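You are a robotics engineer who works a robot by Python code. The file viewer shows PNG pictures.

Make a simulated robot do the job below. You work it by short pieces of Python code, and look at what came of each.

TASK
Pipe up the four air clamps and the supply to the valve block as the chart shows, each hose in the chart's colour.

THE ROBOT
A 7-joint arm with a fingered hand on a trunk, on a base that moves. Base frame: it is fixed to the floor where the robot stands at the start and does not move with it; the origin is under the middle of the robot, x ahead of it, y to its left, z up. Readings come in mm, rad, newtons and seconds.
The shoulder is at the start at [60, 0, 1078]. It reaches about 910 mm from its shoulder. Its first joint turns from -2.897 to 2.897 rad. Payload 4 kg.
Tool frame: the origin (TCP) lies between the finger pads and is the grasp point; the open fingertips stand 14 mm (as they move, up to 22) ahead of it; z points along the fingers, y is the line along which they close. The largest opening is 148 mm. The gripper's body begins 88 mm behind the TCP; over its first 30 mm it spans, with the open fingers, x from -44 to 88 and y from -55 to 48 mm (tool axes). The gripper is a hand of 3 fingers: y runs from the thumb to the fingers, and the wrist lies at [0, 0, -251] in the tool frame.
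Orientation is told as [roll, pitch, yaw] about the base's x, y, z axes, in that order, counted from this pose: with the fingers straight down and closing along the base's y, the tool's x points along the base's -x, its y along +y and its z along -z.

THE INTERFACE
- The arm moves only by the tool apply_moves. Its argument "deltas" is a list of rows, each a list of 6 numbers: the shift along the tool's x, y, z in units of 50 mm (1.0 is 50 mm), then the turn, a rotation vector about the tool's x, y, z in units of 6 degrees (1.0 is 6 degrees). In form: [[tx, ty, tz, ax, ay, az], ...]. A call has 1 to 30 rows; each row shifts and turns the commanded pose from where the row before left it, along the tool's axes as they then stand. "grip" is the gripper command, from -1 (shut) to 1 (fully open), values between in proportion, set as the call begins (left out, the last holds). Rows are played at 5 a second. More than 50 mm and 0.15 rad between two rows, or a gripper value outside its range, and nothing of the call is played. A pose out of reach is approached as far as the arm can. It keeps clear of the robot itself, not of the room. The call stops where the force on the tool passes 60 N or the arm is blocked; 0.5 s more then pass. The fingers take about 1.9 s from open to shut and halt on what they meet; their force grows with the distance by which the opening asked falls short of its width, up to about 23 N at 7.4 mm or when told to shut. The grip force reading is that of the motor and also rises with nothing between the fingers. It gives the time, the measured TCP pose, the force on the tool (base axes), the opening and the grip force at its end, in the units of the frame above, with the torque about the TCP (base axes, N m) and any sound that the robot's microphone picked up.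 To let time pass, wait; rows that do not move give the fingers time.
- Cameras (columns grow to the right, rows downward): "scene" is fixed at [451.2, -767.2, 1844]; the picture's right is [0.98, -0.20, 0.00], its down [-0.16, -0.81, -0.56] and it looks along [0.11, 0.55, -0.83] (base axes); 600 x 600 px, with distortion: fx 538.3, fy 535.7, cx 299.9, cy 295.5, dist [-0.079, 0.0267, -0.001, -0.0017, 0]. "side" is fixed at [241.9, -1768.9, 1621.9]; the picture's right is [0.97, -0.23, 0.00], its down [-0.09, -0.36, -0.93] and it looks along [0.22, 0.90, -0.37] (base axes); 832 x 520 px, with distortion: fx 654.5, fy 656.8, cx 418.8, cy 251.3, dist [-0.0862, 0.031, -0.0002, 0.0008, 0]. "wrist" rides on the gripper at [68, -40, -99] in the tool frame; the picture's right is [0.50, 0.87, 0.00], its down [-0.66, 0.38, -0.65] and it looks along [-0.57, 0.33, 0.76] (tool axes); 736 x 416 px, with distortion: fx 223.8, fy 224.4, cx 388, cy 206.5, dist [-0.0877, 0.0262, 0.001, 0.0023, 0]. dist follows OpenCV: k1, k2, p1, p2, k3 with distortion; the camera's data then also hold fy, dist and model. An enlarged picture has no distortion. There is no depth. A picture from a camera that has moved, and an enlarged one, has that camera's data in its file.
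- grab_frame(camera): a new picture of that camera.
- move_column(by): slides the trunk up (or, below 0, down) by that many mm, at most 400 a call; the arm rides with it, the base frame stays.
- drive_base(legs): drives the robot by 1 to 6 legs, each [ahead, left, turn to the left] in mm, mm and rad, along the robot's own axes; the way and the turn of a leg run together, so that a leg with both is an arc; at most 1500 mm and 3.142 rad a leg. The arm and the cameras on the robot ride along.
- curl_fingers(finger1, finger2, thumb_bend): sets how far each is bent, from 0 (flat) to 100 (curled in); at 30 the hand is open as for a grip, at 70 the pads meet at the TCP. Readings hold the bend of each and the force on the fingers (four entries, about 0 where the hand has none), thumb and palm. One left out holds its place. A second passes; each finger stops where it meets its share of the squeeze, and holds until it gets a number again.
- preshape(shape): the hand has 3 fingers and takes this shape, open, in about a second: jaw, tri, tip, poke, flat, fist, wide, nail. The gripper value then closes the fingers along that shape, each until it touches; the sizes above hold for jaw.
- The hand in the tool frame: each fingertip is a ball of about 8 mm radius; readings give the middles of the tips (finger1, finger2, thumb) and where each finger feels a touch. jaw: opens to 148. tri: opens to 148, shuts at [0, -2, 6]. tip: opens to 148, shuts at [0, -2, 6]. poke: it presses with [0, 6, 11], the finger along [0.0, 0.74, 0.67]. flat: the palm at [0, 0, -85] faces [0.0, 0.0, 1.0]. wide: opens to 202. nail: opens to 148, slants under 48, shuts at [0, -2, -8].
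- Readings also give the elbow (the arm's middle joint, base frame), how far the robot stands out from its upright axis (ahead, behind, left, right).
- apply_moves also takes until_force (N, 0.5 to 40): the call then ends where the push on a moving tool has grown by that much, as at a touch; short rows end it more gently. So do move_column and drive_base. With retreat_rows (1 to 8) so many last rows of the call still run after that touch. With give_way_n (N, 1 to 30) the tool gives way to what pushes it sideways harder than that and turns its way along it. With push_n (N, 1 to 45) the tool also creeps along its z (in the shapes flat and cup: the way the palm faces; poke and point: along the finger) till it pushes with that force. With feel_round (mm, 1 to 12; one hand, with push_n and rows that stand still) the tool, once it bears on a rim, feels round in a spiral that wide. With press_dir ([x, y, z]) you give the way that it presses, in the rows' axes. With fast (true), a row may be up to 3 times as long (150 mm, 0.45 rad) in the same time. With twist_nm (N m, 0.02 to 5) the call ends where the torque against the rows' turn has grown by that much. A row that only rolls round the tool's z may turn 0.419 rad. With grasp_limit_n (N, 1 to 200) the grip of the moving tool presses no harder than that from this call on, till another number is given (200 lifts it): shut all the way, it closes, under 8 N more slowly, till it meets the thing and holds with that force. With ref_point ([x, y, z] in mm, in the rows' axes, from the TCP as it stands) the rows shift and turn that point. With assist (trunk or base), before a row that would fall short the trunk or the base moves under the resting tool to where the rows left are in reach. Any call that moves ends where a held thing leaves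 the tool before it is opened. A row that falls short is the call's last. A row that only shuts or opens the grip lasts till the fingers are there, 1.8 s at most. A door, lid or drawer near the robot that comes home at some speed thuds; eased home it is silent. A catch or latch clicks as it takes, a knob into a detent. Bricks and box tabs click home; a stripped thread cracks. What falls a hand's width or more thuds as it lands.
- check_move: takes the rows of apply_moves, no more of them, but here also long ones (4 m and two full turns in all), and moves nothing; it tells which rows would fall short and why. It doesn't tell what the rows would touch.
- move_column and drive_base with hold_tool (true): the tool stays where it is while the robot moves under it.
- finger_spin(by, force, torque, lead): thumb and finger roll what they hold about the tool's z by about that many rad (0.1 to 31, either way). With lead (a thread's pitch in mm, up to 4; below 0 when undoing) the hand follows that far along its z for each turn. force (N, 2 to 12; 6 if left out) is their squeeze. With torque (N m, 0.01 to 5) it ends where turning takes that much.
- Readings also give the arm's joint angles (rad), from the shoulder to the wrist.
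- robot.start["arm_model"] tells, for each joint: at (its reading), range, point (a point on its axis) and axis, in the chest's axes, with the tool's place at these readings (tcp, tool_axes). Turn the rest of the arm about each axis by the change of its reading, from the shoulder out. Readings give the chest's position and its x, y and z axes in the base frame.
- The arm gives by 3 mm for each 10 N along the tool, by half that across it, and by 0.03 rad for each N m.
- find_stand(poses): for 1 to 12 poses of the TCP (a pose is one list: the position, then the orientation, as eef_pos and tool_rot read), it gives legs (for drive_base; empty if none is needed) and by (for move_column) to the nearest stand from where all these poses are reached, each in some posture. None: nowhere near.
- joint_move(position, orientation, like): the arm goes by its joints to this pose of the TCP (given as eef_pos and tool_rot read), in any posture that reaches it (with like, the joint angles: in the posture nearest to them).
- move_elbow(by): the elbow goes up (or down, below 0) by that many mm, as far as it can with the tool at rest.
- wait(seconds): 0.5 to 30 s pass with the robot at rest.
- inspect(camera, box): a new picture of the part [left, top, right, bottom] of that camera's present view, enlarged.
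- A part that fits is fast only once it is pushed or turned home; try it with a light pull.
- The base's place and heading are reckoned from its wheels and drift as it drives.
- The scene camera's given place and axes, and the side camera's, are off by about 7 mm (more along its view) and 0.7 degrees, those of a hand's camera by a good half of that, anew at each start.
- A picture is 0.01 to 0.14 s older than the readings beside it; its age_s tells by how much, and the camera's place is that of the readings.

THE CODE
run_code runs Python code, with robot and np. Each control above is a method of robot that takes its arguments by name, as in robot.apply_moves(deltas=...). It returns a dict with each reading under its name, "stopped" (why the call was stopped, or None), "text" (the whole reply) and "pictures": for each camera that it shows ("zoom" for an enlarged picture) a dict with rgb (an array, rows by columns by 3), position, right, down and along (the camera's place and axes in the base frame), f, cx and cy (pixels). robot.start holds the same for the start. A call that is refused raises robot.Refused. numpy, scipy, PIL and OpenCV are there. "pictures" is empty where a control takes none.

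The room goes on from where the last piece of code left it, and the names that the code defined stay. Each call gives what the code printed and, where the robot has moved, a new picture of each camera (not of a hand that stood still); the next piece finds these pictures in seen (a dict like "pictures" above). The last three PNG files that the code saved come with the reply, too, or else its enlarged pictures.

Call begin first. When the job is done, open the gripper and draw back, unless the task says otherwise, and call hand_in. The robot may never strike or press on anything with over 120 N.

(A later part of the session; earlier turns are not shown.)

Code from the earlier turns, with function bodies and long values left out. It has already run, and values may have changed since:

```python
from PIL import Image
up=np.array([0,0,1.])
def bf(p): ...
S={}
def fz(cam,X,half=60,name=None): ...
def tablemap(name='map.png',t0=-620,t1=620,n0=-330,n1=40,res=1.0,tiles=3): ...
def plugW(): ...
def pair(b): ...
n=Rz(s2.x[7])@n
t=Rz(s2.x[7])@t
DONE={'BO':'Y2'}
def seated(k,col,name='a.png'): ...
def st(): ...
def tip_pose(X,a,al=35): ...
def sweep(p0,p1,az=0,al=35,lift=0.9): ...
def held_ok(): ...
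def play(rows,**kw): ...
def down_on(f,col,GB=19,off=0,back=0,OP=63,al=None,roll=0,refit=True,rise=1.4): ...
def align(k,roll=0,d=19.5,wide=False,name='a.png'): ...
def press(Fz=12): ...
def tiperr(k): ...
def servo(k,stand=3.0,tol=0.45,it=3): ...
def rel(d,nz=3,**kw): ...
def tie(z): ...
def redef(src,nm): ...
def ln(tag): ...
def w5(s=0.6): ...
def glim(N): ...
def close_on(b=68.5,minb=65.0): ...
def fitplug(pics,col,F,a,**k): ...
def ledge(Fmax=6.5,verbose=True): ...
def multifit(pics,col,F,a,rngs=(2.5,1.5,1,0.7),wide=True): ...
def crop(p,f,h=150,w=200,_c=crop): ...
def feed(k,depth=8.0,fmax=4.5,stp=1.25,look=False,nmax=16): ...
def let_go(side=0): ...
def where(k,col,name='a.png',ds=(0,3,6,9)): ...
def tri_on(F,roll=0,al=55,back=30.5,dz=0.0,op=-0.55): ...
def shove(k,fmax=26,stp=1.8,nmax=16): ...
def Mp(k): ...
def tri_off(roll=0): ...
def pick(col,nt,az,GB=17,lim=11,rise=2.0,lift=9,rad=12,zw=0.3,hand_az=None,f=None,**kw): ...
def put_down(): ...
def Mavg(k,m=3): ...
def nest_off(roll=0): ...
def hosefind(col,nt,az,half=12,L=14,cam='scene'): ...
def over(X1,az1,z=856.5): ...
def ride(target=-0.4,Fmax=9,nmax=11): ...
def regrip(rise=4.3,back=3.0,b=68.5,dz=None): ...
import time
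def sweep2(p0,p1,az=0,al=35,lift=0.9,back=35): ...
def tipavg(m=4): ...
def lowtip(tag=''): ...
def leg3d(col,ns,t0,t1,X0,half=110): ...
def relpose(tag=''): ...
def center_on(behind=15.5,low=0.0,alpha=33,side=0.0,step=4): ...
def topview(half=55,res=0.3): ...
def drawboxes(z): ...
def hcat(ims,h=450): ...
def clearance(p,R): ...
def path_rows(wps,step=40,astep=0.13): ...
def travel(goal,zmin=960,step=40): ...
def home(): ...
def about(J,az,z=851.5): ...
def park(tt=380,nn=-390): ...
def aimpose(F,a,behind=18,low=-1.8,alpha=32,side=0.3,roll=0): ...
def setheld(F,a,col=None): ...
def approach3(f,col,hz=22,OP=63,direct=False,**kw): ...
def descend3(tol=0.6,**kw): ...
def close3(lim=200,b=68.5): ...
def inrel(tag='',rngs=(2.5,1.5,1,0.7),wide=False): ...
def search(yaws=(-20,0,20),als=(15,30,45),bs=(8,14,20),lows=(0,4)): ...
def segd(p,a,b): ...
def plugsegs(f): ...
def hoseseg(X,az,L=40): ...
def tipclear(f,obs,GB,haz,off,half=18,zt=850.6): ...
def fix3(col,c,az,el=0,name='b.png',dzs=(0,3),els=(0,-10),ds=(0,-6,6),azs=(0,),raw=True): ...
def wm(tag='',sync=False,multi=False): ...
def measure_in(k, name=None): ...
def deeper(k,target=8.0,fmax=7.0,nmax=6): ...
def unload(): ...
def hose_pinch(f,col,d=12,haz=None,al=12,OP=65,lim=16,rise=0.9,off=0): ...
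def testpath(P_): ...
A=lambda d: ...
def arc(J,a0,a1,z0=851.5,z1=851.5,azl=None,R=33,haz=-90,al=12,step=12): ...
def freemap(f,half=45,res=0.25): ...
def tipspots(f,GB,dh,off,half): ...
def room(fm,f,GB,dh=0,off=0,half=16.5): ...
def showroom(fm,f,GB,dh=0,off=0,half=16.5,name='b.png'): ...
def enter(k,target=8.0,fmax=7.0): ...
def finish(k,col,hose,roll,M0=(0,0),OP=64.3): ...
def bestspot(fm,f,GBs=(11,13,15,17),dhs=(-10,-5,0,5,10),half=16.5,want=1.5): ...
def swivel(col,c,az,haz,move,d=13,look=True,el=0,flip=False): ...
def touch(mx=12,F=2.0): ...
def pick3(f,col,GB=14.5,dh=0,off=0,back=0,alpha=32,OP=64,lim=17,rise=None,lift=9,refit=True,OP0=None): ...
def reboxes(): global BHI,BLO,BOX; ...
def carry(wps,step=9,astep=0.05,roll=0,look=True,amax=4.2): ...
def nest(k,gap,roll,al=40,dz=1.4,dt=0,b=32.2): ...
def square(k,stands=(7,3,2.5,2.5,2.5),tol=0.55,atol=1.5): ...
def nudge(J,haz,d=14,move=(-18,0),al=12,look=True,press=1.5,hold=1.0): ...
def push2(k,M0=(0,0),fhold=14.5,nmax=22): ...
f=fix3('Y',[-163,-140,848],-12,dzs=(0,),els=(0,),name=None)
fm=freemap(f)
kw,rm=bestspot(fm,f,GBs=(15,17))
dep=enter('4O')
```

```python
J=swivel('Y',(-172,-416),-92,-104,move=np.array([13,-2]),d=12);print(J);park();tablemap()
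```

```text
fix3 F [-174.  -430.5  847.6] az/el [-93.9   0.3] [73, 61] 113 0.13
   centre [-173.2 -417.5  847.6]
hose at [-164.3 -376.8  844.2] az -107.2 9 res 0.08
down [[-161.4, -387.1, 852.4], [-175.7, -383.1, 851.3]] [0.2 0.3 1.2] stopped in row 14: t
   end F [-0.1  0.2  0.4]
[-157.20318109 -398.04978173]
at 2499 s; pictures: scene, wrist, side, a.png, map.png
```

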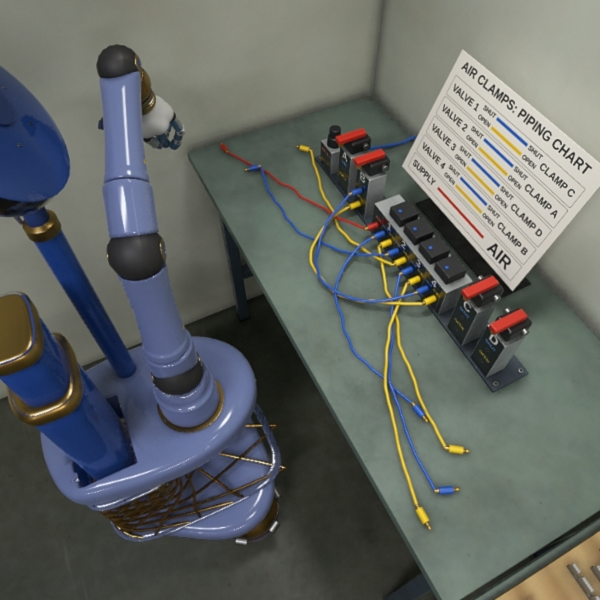

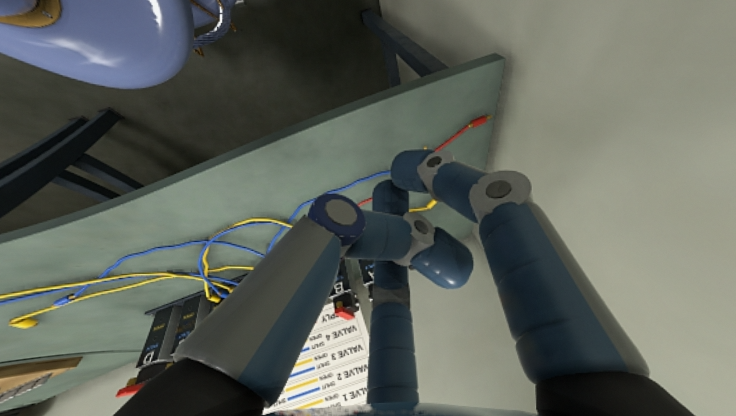

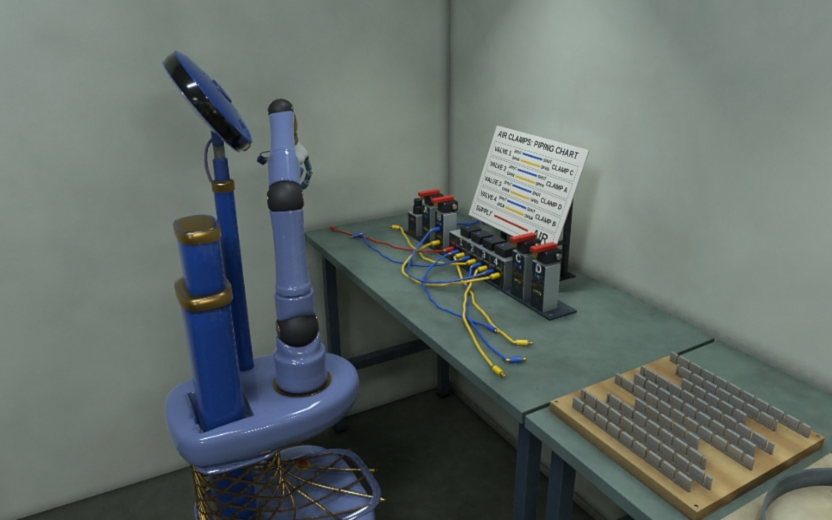

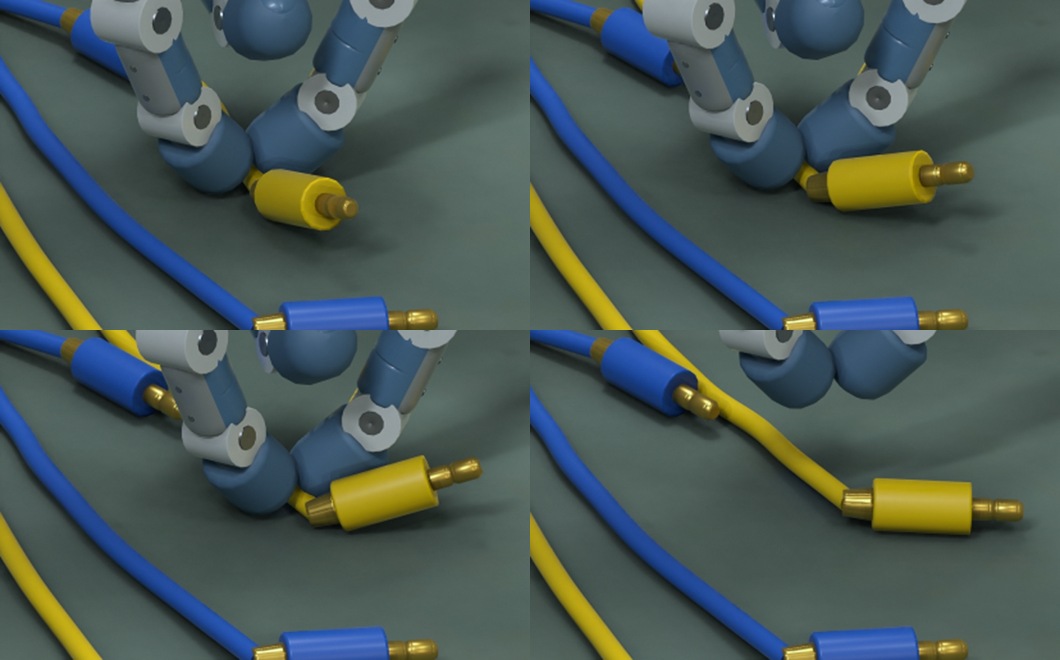

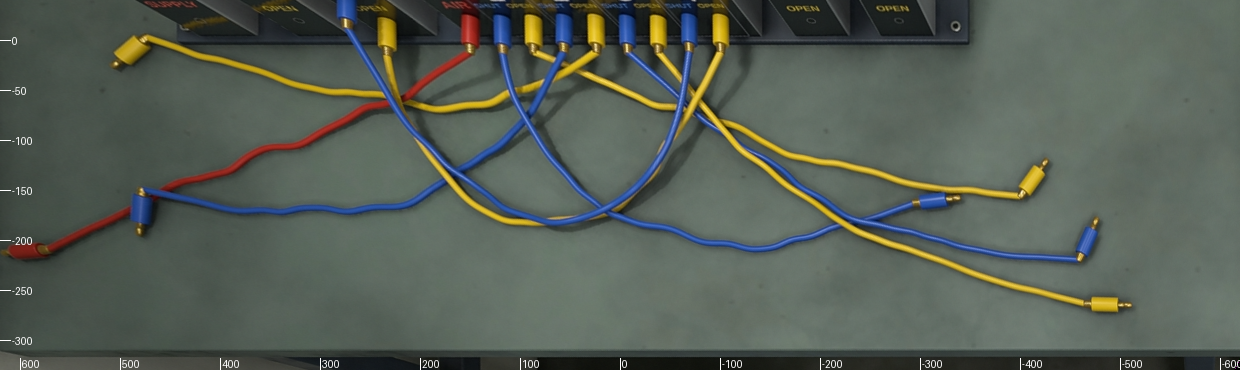

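```python
f=fix3('Y',[-139,-412,848],-37,dzs=(0,),els=(0,),name=None);fm=freemap(f);kw,rm=bestspot(fm,f,GBs=(15,17));assert rm>0
pick3(f,'Y',alpha=34,rise=1.0,**kw)
carry([(-85,-395,870,-20),(-65,-355,890,-8),(-62,-310,900,0)])
tablemap()
```

```text
fix3 F [-131.  -420.2  847.6] az/el [-35.9   0.1] [72, 75] 129 0.06
   centre [-141.5 -412.6  847.6]
spot GB 15 dh 0 off 0 room [9.2, 18.8] axis z 847.6
   above inl 128 [45, 66, 29] behind 18.3 side 0.6 low 19.5 yaw -0.0 alpha 34.0
   refit d [ 1.  -0.   1.6] [-0.2 -0. ]
touch [[-134.2, -397.7, 852.6], [-153.3, -426.2, 851.3]] [-0.6  0.2  2.3] stopped in row 8: th
rise 1.0 bend [67.0, 66.0] ff [6.8, 9.2] gap 23.3 F [-0.3 -0.2  3. ]
held behind 15.9 above 1.7 yaw -1.7 alpha 34.3 inl 26 c [0. 6. 7.] gap 23.8 ff [5.9, 6.0] F [0.1 0.1 0.1]
[-85, -395, 870, -20] behind 16.8 above 2.7 yaw -0.7 alpha 34.0 inl 28 c [-0.  6.  6.] gap 23.1 ff [5.9, 6.2] F [ 0.6 -0.1 -0.1]
[-65, -355, 890, -8] behind 16.6 above 2.5 yaw 0.0 alpha 34.5 inl 30 c [-0.  6.  6.] gap 23.1 ff [5.7, 6.1] F [-0.1 -0.3 -0.8]
[-62, -310, 900, 0] behind 16.7 above 2.6 yaw 0.5 alpha 35.0 inl 30 c [-0.  6.  6.] gap 23.1 ff [5.8, 6.3] F [ 0.1 -0.4 -0.3]
at 2521 s; pictures: scene, wrist, side, b.png, map.png
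```

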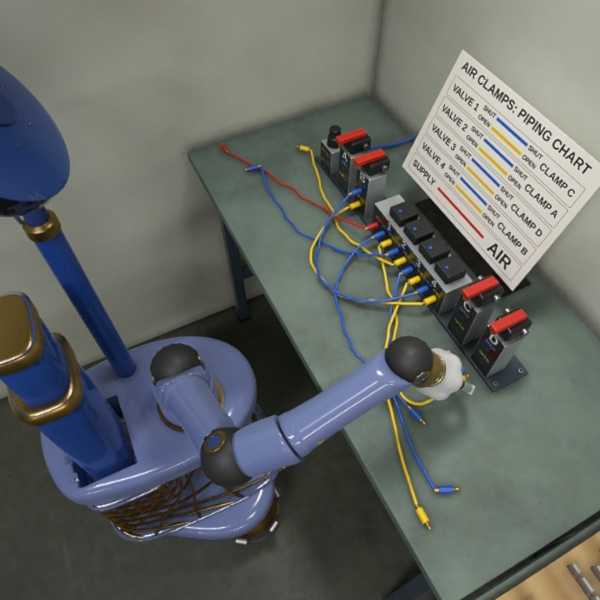

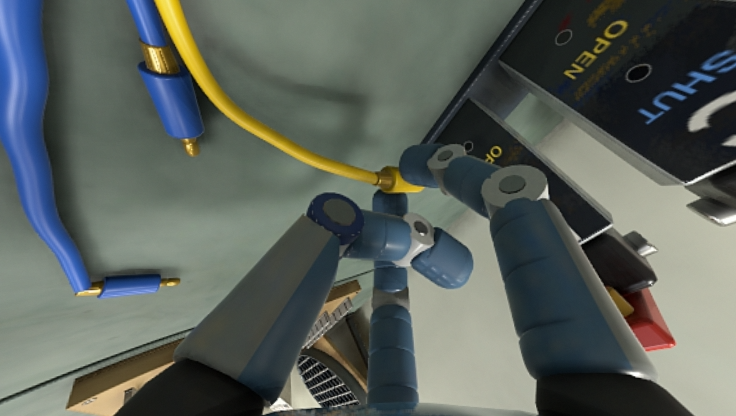

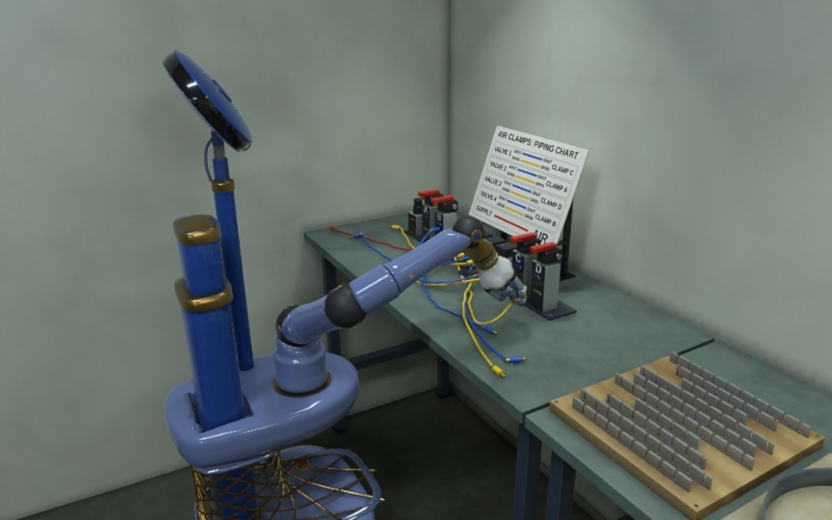

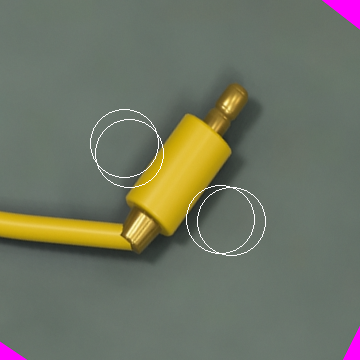

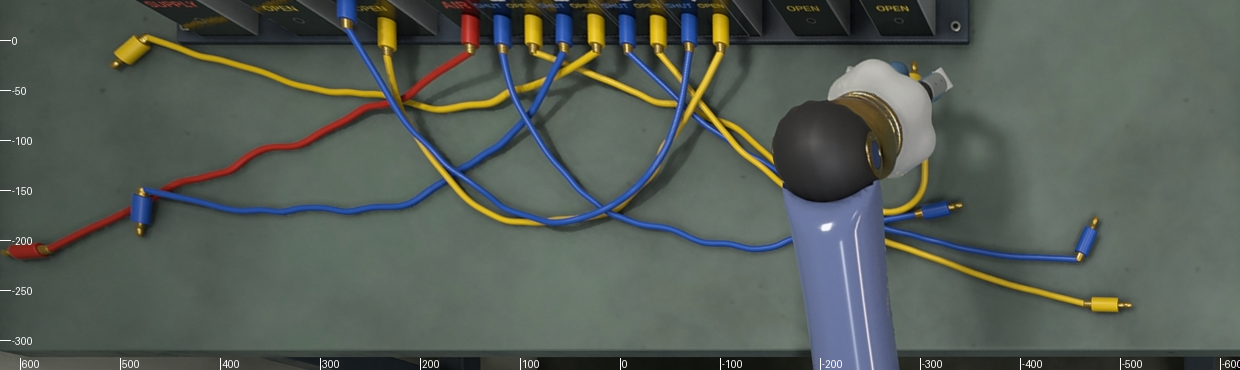

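```python
carry([(-72,-275,912,0),(-80,-240,918,0)])
z1=fz('side',bf([-130,-230,870]),150);Image.fromarray(z1['rgb']).save('a.png')
```

```text
[-72, -275, 912, 0] behind 16.6 above 2.5 yaw 1.4 alpha 34.1 inl 31 c [-0.  6.  6.] gap 23.1 ff [5.7, 6.3] F [-0.5 -0.2 -0.7]
[-80, -240, 918, 0] behind 16.6 above 2.5 yaw -0.2 alpha 34.4 inl 31 c [-0.  6.  6.] gap 23.1 ff [5.7, 6.1] F [-0.1 -0.1 -0.2]
at 2523 s; pictures: scene, wrist, side, a.png
```

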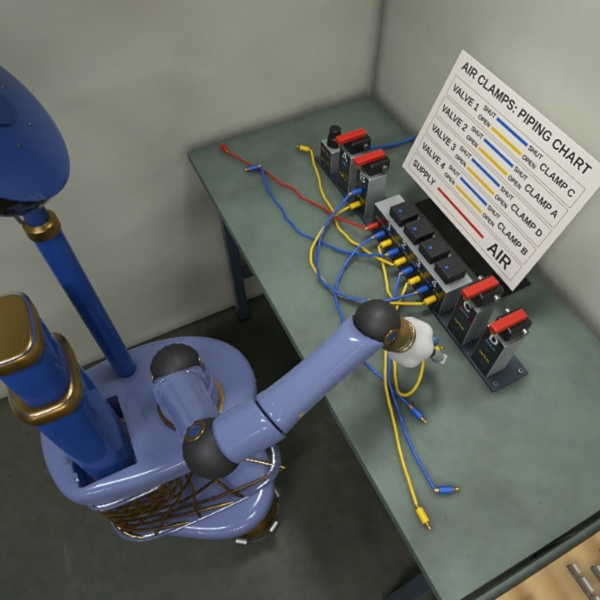

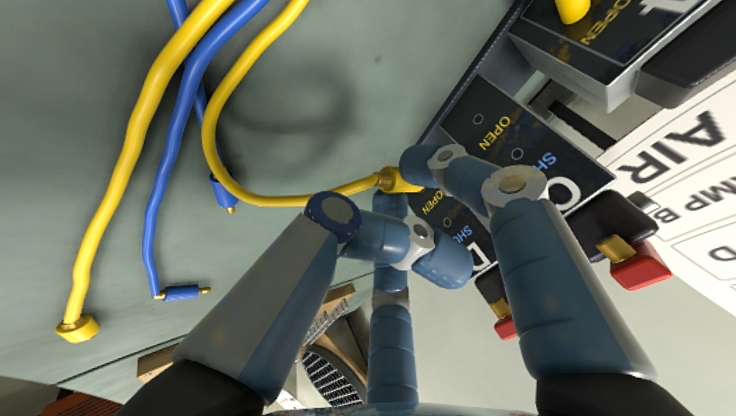

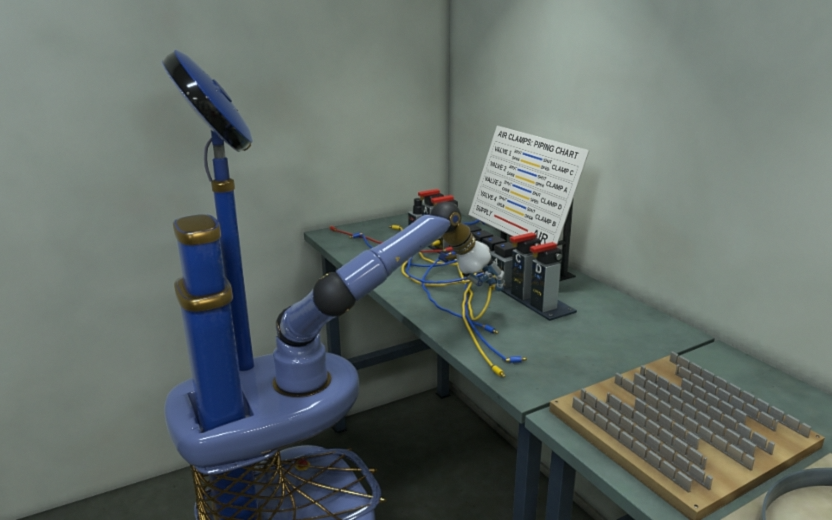

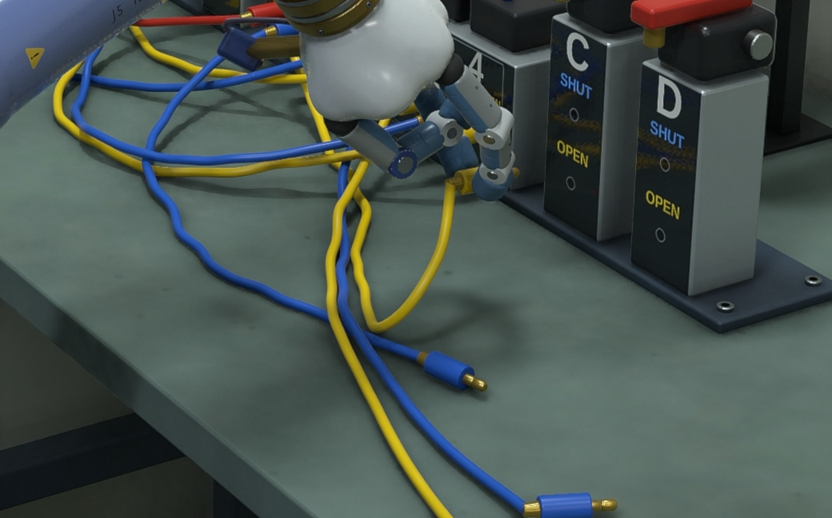

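```python
carry([(-72,-208,910,0),(-45,-204.6,886,0),(-27,-204.6,879.3,0)])
dep=enter('CO')
```

```text
[-72, -208, 910, 0] behind 16.8 above 2.7 yaw 0.3 alpha 33.8 inl 29 c [-0.  6.  6.] gap 23.1 ff [5.8, 6.1] F [ 0.  -0.6  0. ]
[-45, -205, 886, 0] behind 16.8 above 2.7 yaw 0.2 alpha 33.8 inl 30 c [-0.  6.  6.] gap 23.1 ff [5.7, 6.1] F [ 0.2 -0.8 -0.7]
[-27, -205, 879, 0] behind 16.8 above 2.7 yaw -0.1 alpha 33.4 inl 30 c [-0.  6.  6.] gap 23.1 ff [5.7, 6.0] F [-0.6  0.1  0.2]
held F [ -29.4 -204.8  878.3] az/el [-0.8 -0.7] [30, 20, 12] 61 0.07
   tip [ -15.4 -205.   878.2] yaw/alpha [-0.5 34.4] pinch behind 15.5 side -0.8 above 3.4 woff [0. 0. 0.]
   err [-15.4  -0.4  -0.6]
held F [ -16.  -204.4  878.1] az/el [-0.8 -0.5] [28, 20, 13] 59 0.08
   tip [  -2.  -204.6  878. ] yaw/alpha [-0.5 34.2] pinch behind 15.4 side -1.7 above 1.9 woff [0. 0. 0.]
   err [-2.  -0.  -0.8]
held F [ -16.4 -204.6  878.6] az/el [-0.8 -0.5] [29, 21, 12] 57 0.11
   tip [  -2.4 -204.8  878.4] yaw/alpha [-0.6 34.3] pinch behind 17.0 side -1.1 above 2.9 woff [-0.3 -0.5 -0.5]
   err [-2.4 -0.2 -0.3]
   depth 3.5 az 0.1 el 1.1 inl 58 F [-1.1 -0.2  0.4] ff [5.9, 6.0] tips [[-27.0, 11.0, 4.0], [-26.0, -12.0, 4.0]]
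   depth 3.9 az 1.9 el -0.9 inl 55 F [-1.9  0.4 -0.2] ff [6.0, 5.9] tips [[-26.0, 10.0, 5.0], [-25.0, -13.0, 4.0]]
   depth 4.4 az -0.6 el -1.2 inl 56 F [-2.5 -0.4  0.5] ff [5.7, 6.2] tips [[-25.0, 13.0, 3.0], [-24.0, -12.0, 2.0]]
   depth 5.0 az -0.2 el 0.2 inl 57 F [-4.  -0.2  0.1] ff [6.1, 6.4] tips [[-25.0, 11.0, 3.0], [-24.0, -14.0, 2.0]]
   depth 5.3 az 0.4 el -0.4 inl 51 F [-4.4 -0.1  0.6] ff [6.3, 6.4] tips [[-23.0, 12.0, 4.0], [-24.0, -13.0, 4.0]]
   depth 7.7 az -1.1 el -0.5 inl 50 F [-3.5 -0.2  0.2] ff [6.1, 6.6] tips [[-21.0, 12.0, 5.0], [-22.0, -12.0, 4.0]]
   depth 8.3 az -0.2 el -0.6 inl 52 F [-4.6 -0.2  0.3] ff [6.2, 6.6] tips [[-21.0, 11.0, 4.0], [-21.0, -13.0, 3.0]]
at 2538 s; pictures: scene, wrist, side, 4178_zoom.png, 4179_zoom.png, 4180_zoom.png
```

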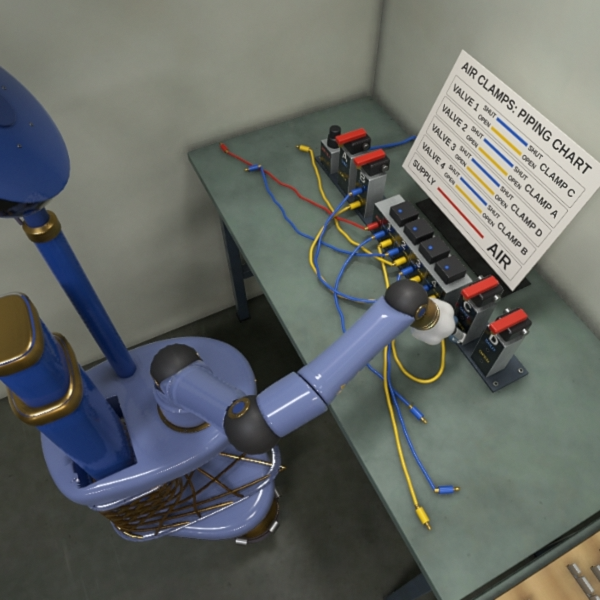

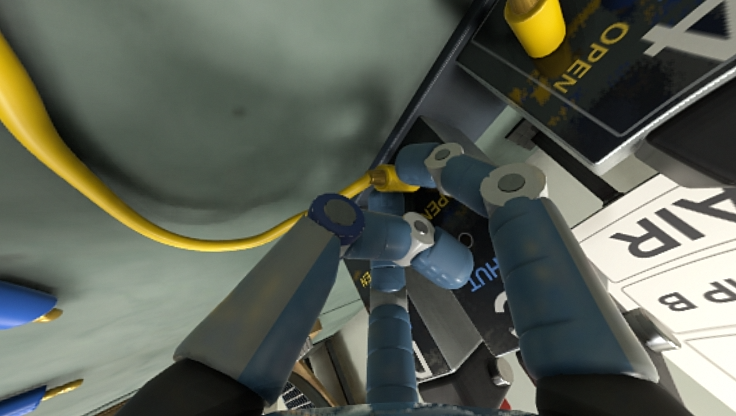

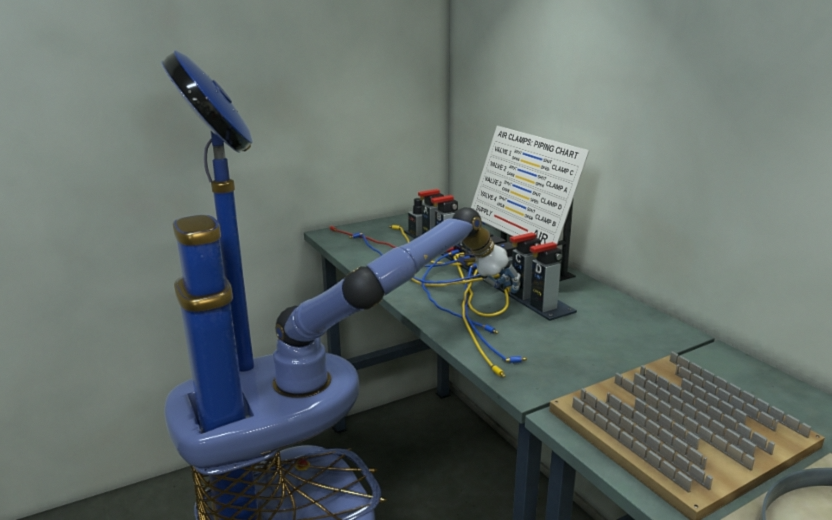

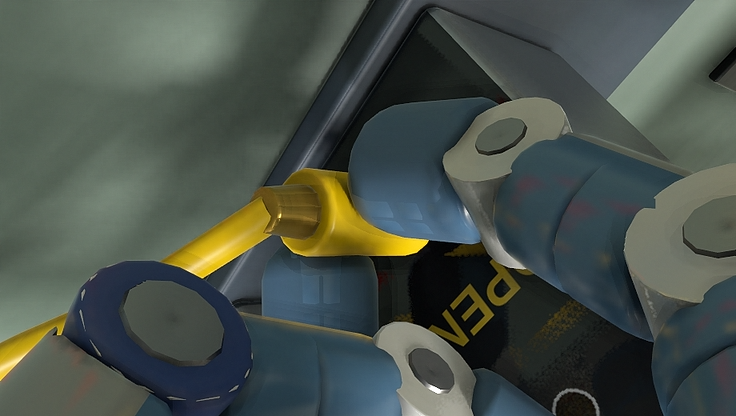

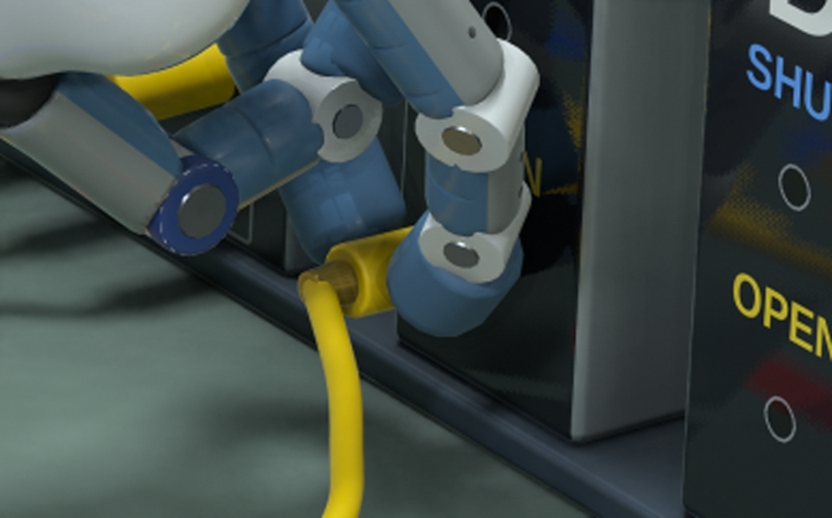

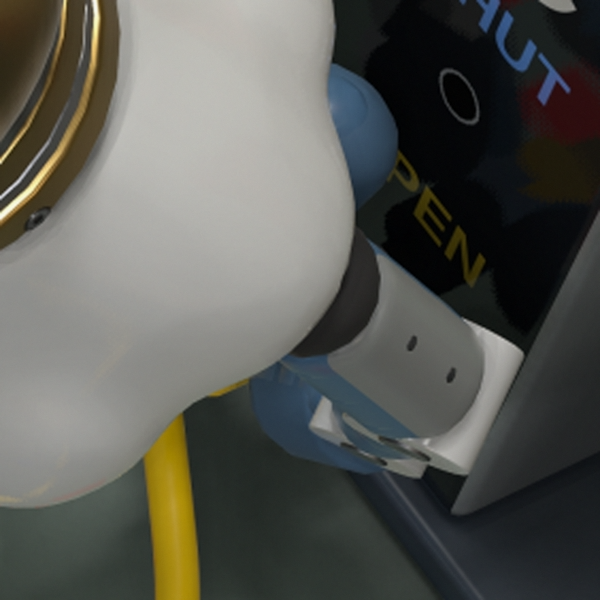

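```python
finish('CO','Y','Y3',0);reboxes()
```

```text
unloaded [ 0.1 -0.5 -0.1]
   depth 8.2 az 0.3 el -0.0 inl 69 F [-0.2 -0.1 -0.1] ff [0.1, 0.0] tips [[-17.0, 16.0, 6.0], [-18.0, -17.0, 6.0]]
nest tips [[-35.5, 9.1, 0.6], [-35.7, -10.1, 1.4]] F [-1.8 -1.7  0.4] ff [2.7, 0.6]
   depth 8.7 az -2.4 el 2.7 inl 52 F [-1.8 -1.7  0.4] ff [2.7, 0.6] tips [[-36.0, 9.0, 0.0], [-36.0, -11.0, -1.0]]
   depth 8.7 az -2.3 el 2.5 inl 53 F [-1.8 -1.7  0.4] ff [2.7, 0.6] tips [[-36.0, 9.0, 0.0], [-36.0, -11.0, -1.0]]
Traceback (most recent call last):
  File "code245", line 1, in <module>
    finish('CO','Y','Y3',0);reboxes()
    ~~~~~~^^^^^^^^^^^^^^^^^
  File "code209", line 5, in finish
    if dep<5.0 or min(S['r']['finger forces'][:2])<2.5: measure_in(k,'a.png');raise RuntimeError('bad nest')
                                                                              ^^^^^^^^^^^^^^^^^^^^^^^^^^^^^^
RuntimeError: bad nest
at 2547 s; pictures: scene, wrist, side, a.png
```

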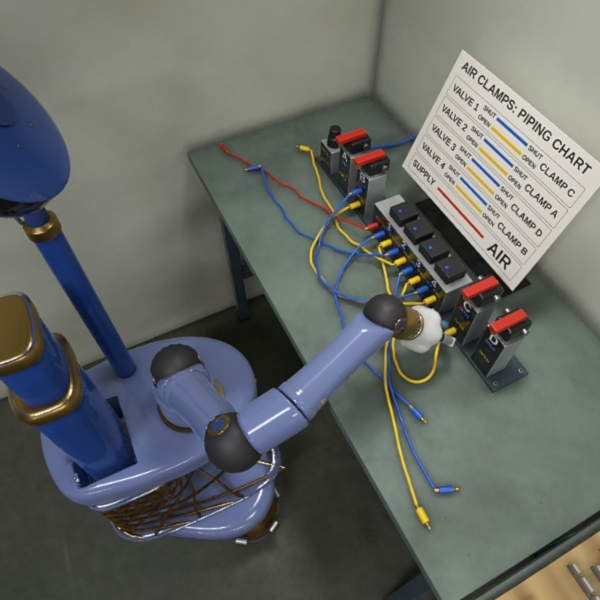

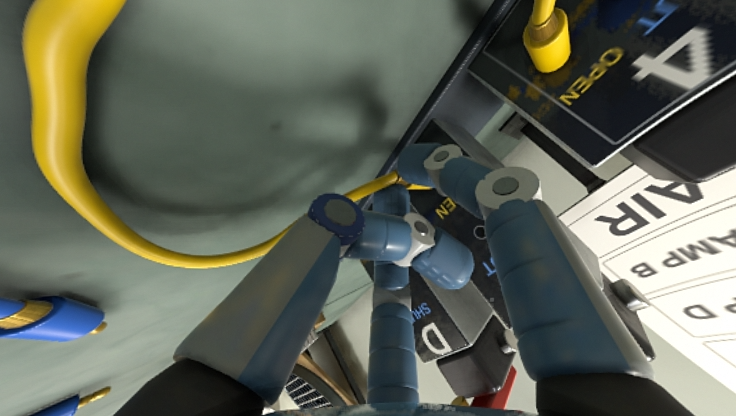

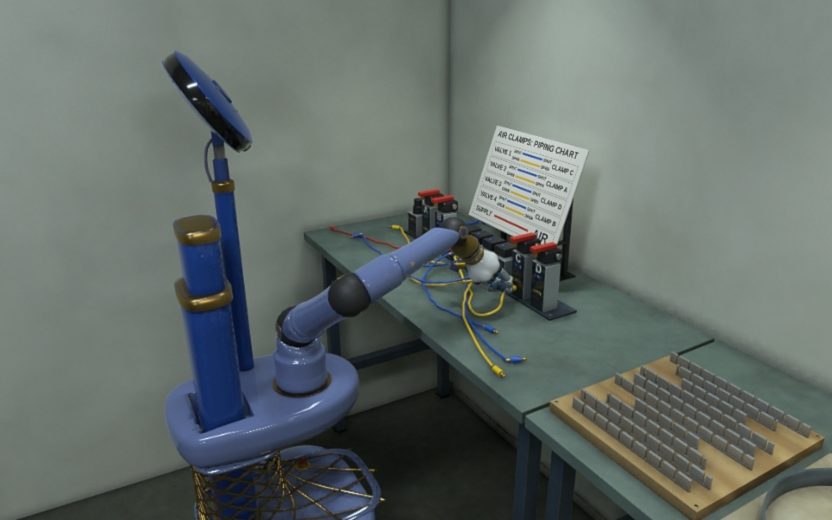

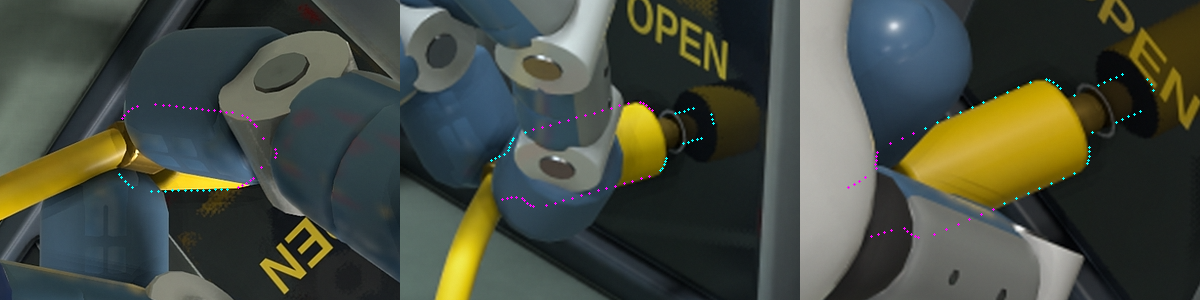

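```python
r=pair(70);print(r['bend'],r['finger forces']);rel(up*0.001,nz=2);measure_in('CO','a.png')
```

```text
[67.0, 68.0, 100.0] [7.9, 6.2, 0.0, 0.1, 0.1, 0.0]
   depth 8.7 az -1.6 el 2.7 inl 62 F [-2.6 -0.4  0.1] ff [8.0, 6.2] tips [[-36.0, 11.0, 1.0], [-37.0, -10.0, 1.0]]
at 2548 s; pictures: scene, wrist, side, a.png
```

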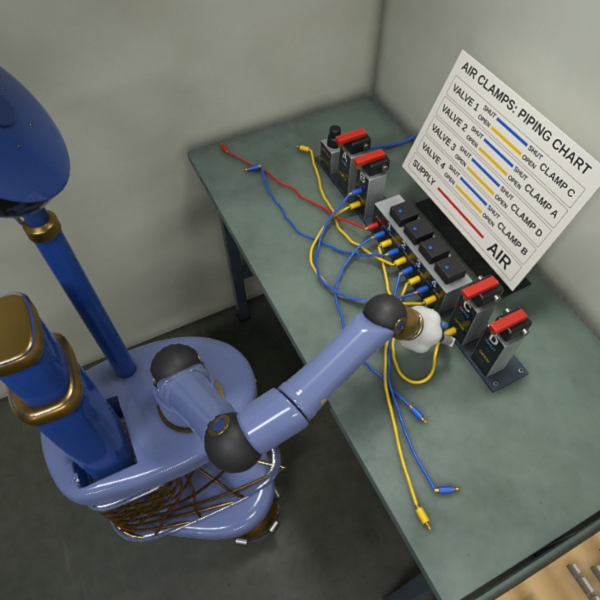

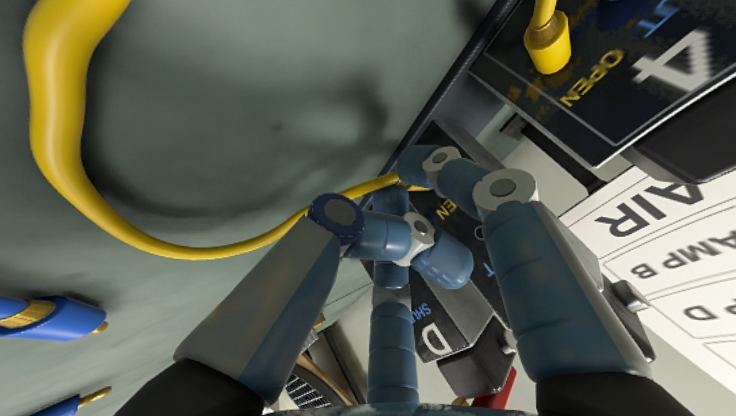

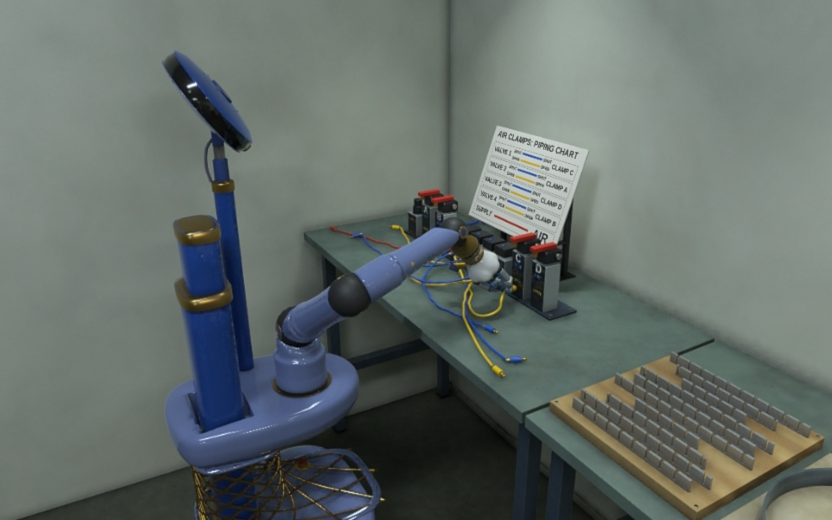

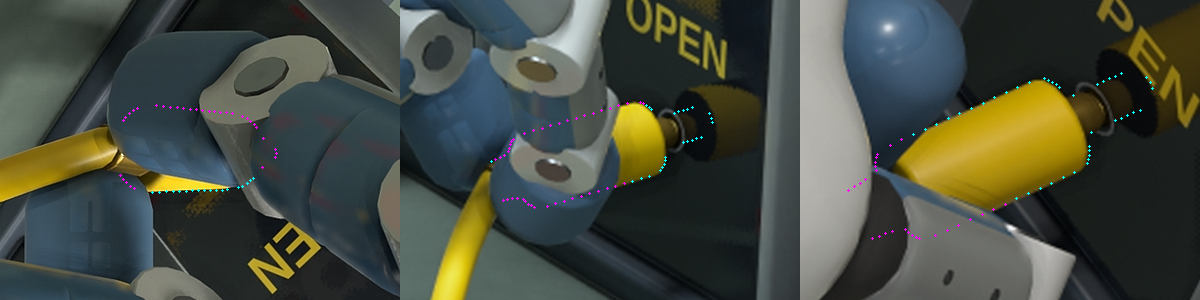

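```python
def endpush(k,col,hose,roll,lat=(0,0)):
    rel(lat[0]*t+lat[1]*up+n*0.001,nz=2);ok=push2(k,M0=np.zeros(2));print(ok)
    if ok:
        nest_off(roll);park();DONE[k]=hose;seated(k,col);tablemap();reboxes();print(len(DONE),'done',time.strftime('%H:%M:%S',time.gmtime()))
    else: measure_in(k,'a.png')
    return ok
def finish(k,col,hose,roll,M0=(0,0),OP=64.3):
    unload();S['holding']=False;pair(OP);glim(200);dep,az,el=measure_in(k)
    if dep<5.5: raise RuntimeError('came out')
    F,a=plugW();nest(k,13.9-dep,roll)
    if min(S['r']['finger forces'][:2])<3: pair(70);rel(up*0.001,nz=2)
    setheld(F,a);dep,az,el=measure_in(k)
    if dep<5.0 or min(S['r']['finger forces'][:2])<2.5: measure_in(k,'a.png');raise RuntimeError('bad nest')
    return endpush(k,col,hose,roll,np.clip(np.radians([az,el])*22,-1,1))
endpush('CO','Y','Y3',0,(-0.6,1.0))
```

```text
x 1.8 F [-4.9 -0.   0.1] Merr [38. 37.] tips [[-36.0, 10.0, 2.0], [-37.0, -10.0, 3.0]] ff [8.8, 6.2]
  x 3.6 F [-6.5  0.6  0.1] Merr [37. 37.] tips [[-35.0, 9.0, 2.0], [-35.0, -9.0, 2.0]] ff [9.7, 6.5]
  x 5.4 F [-5.6  1.   0. ] Merr [24. 22.] tips [[-36.0, 8.0, 2.0], [-34.0, -14.0, 2.0]] ff [11.1, 6.1]
  x 7.2 F [-8.1 -0.7  0.1] Merr [24. -2.] tips [[-34.0, 9.0, 1.0], [-34.0, -10.0, 1.0]] ff [10.1, 10.3]
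  x 9.0 F [-9.8  0.5  0.3] Merr [ 6. 19.] tips [[-33.0, 8.0, 2.0], [-33.0, -11.0, 2.0]] ff [11.0, 8.5]
  x 10.8 F [-11.1   2.5  -0.2] Merr [21. -4.] tips [[-33.0, 7.0, 2.0], [-31.0, -12.0, 3.0]] ff [12.3, 8.6]
  x 12.5 F [-12.2   1.8   0.7] Merr [-23. -76.] tips [[-32.0, 8.0, 2.0], [-31.0, -12.0, 3.0]] ff [11.8, 9.2]
  !! heard snap at 2559.6
  x 13.6 F [-11.8   1.1   0.8] Merr [ 24. -78.] tips [[-30.0, 8.0, 2.0], [-29.0, -11.0, 3.0]] ff [11.2, 9.3]
  x 15.0 F [-12.1  -1.5   0. ] Merr [ 19. -63.] tips [[-30.0, 9.0, 3.0], [-29.0, -10.0, 4.0]] ff [9.8, 12.6]
True
CO F [   0.6 -205.   879.5] az/el [-1.9  1.4] [54, 48] 77 0.17
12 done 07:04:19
at 2571 s; pictures: scene, wrist, side, a.png, map.png
```

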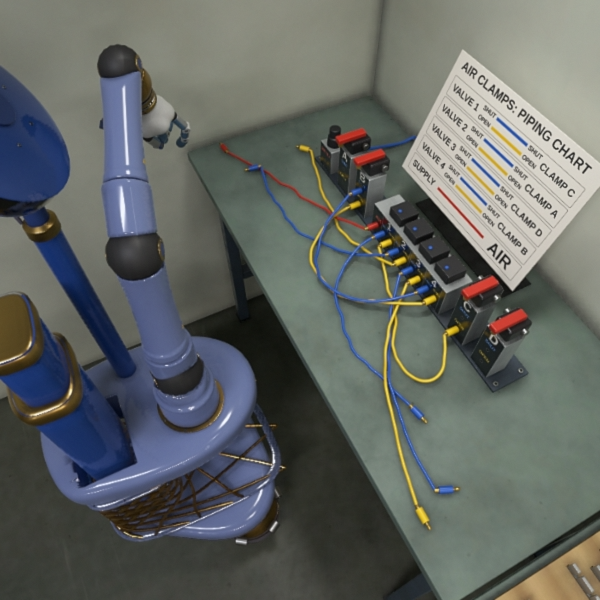

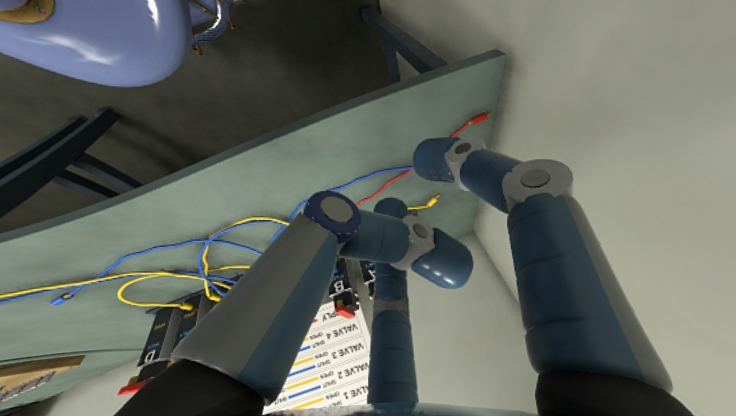

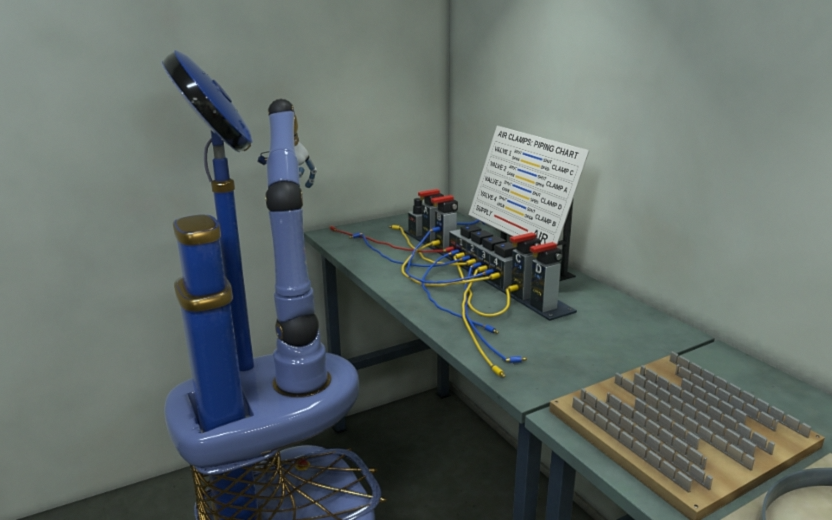

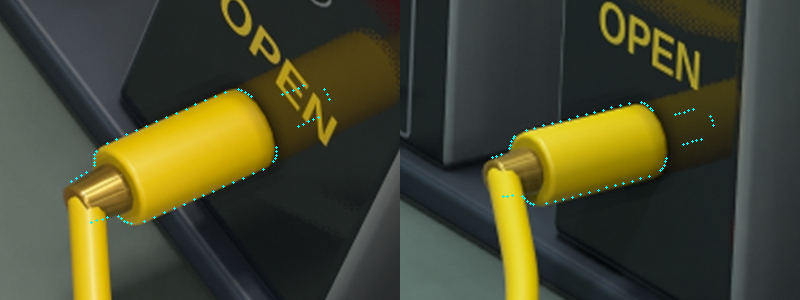

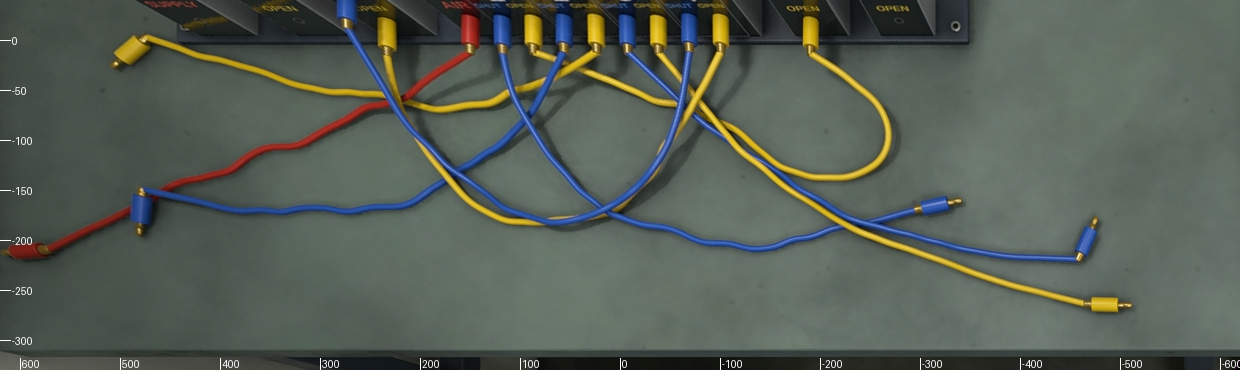

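```python
J=swivel('B',(-166,-315),-79,-76,move=np.array([14,2]),d=12);print(J);park();tablemap()
```

```text
fix3 F [-163.7 -329.4  847.7] az/el [-78.4   0.5] [73, 65] 113 0.1
   centre [-166.3 -316.6  847.6]
hose at [-175.  -275.5  844.2] az -74.3 9 res 0.07
down [[-165.9, -280.2, 850.3], [-179.3, -284.3, 850.6]] [ 0.  -0.2  1.6] stopped in row 15: t
   end F [1.3 0.8 1.4]
[-155.62334641 -292.75610883]
at 2595 s; pictures: scene, wrist, side, a.png, map.png
```

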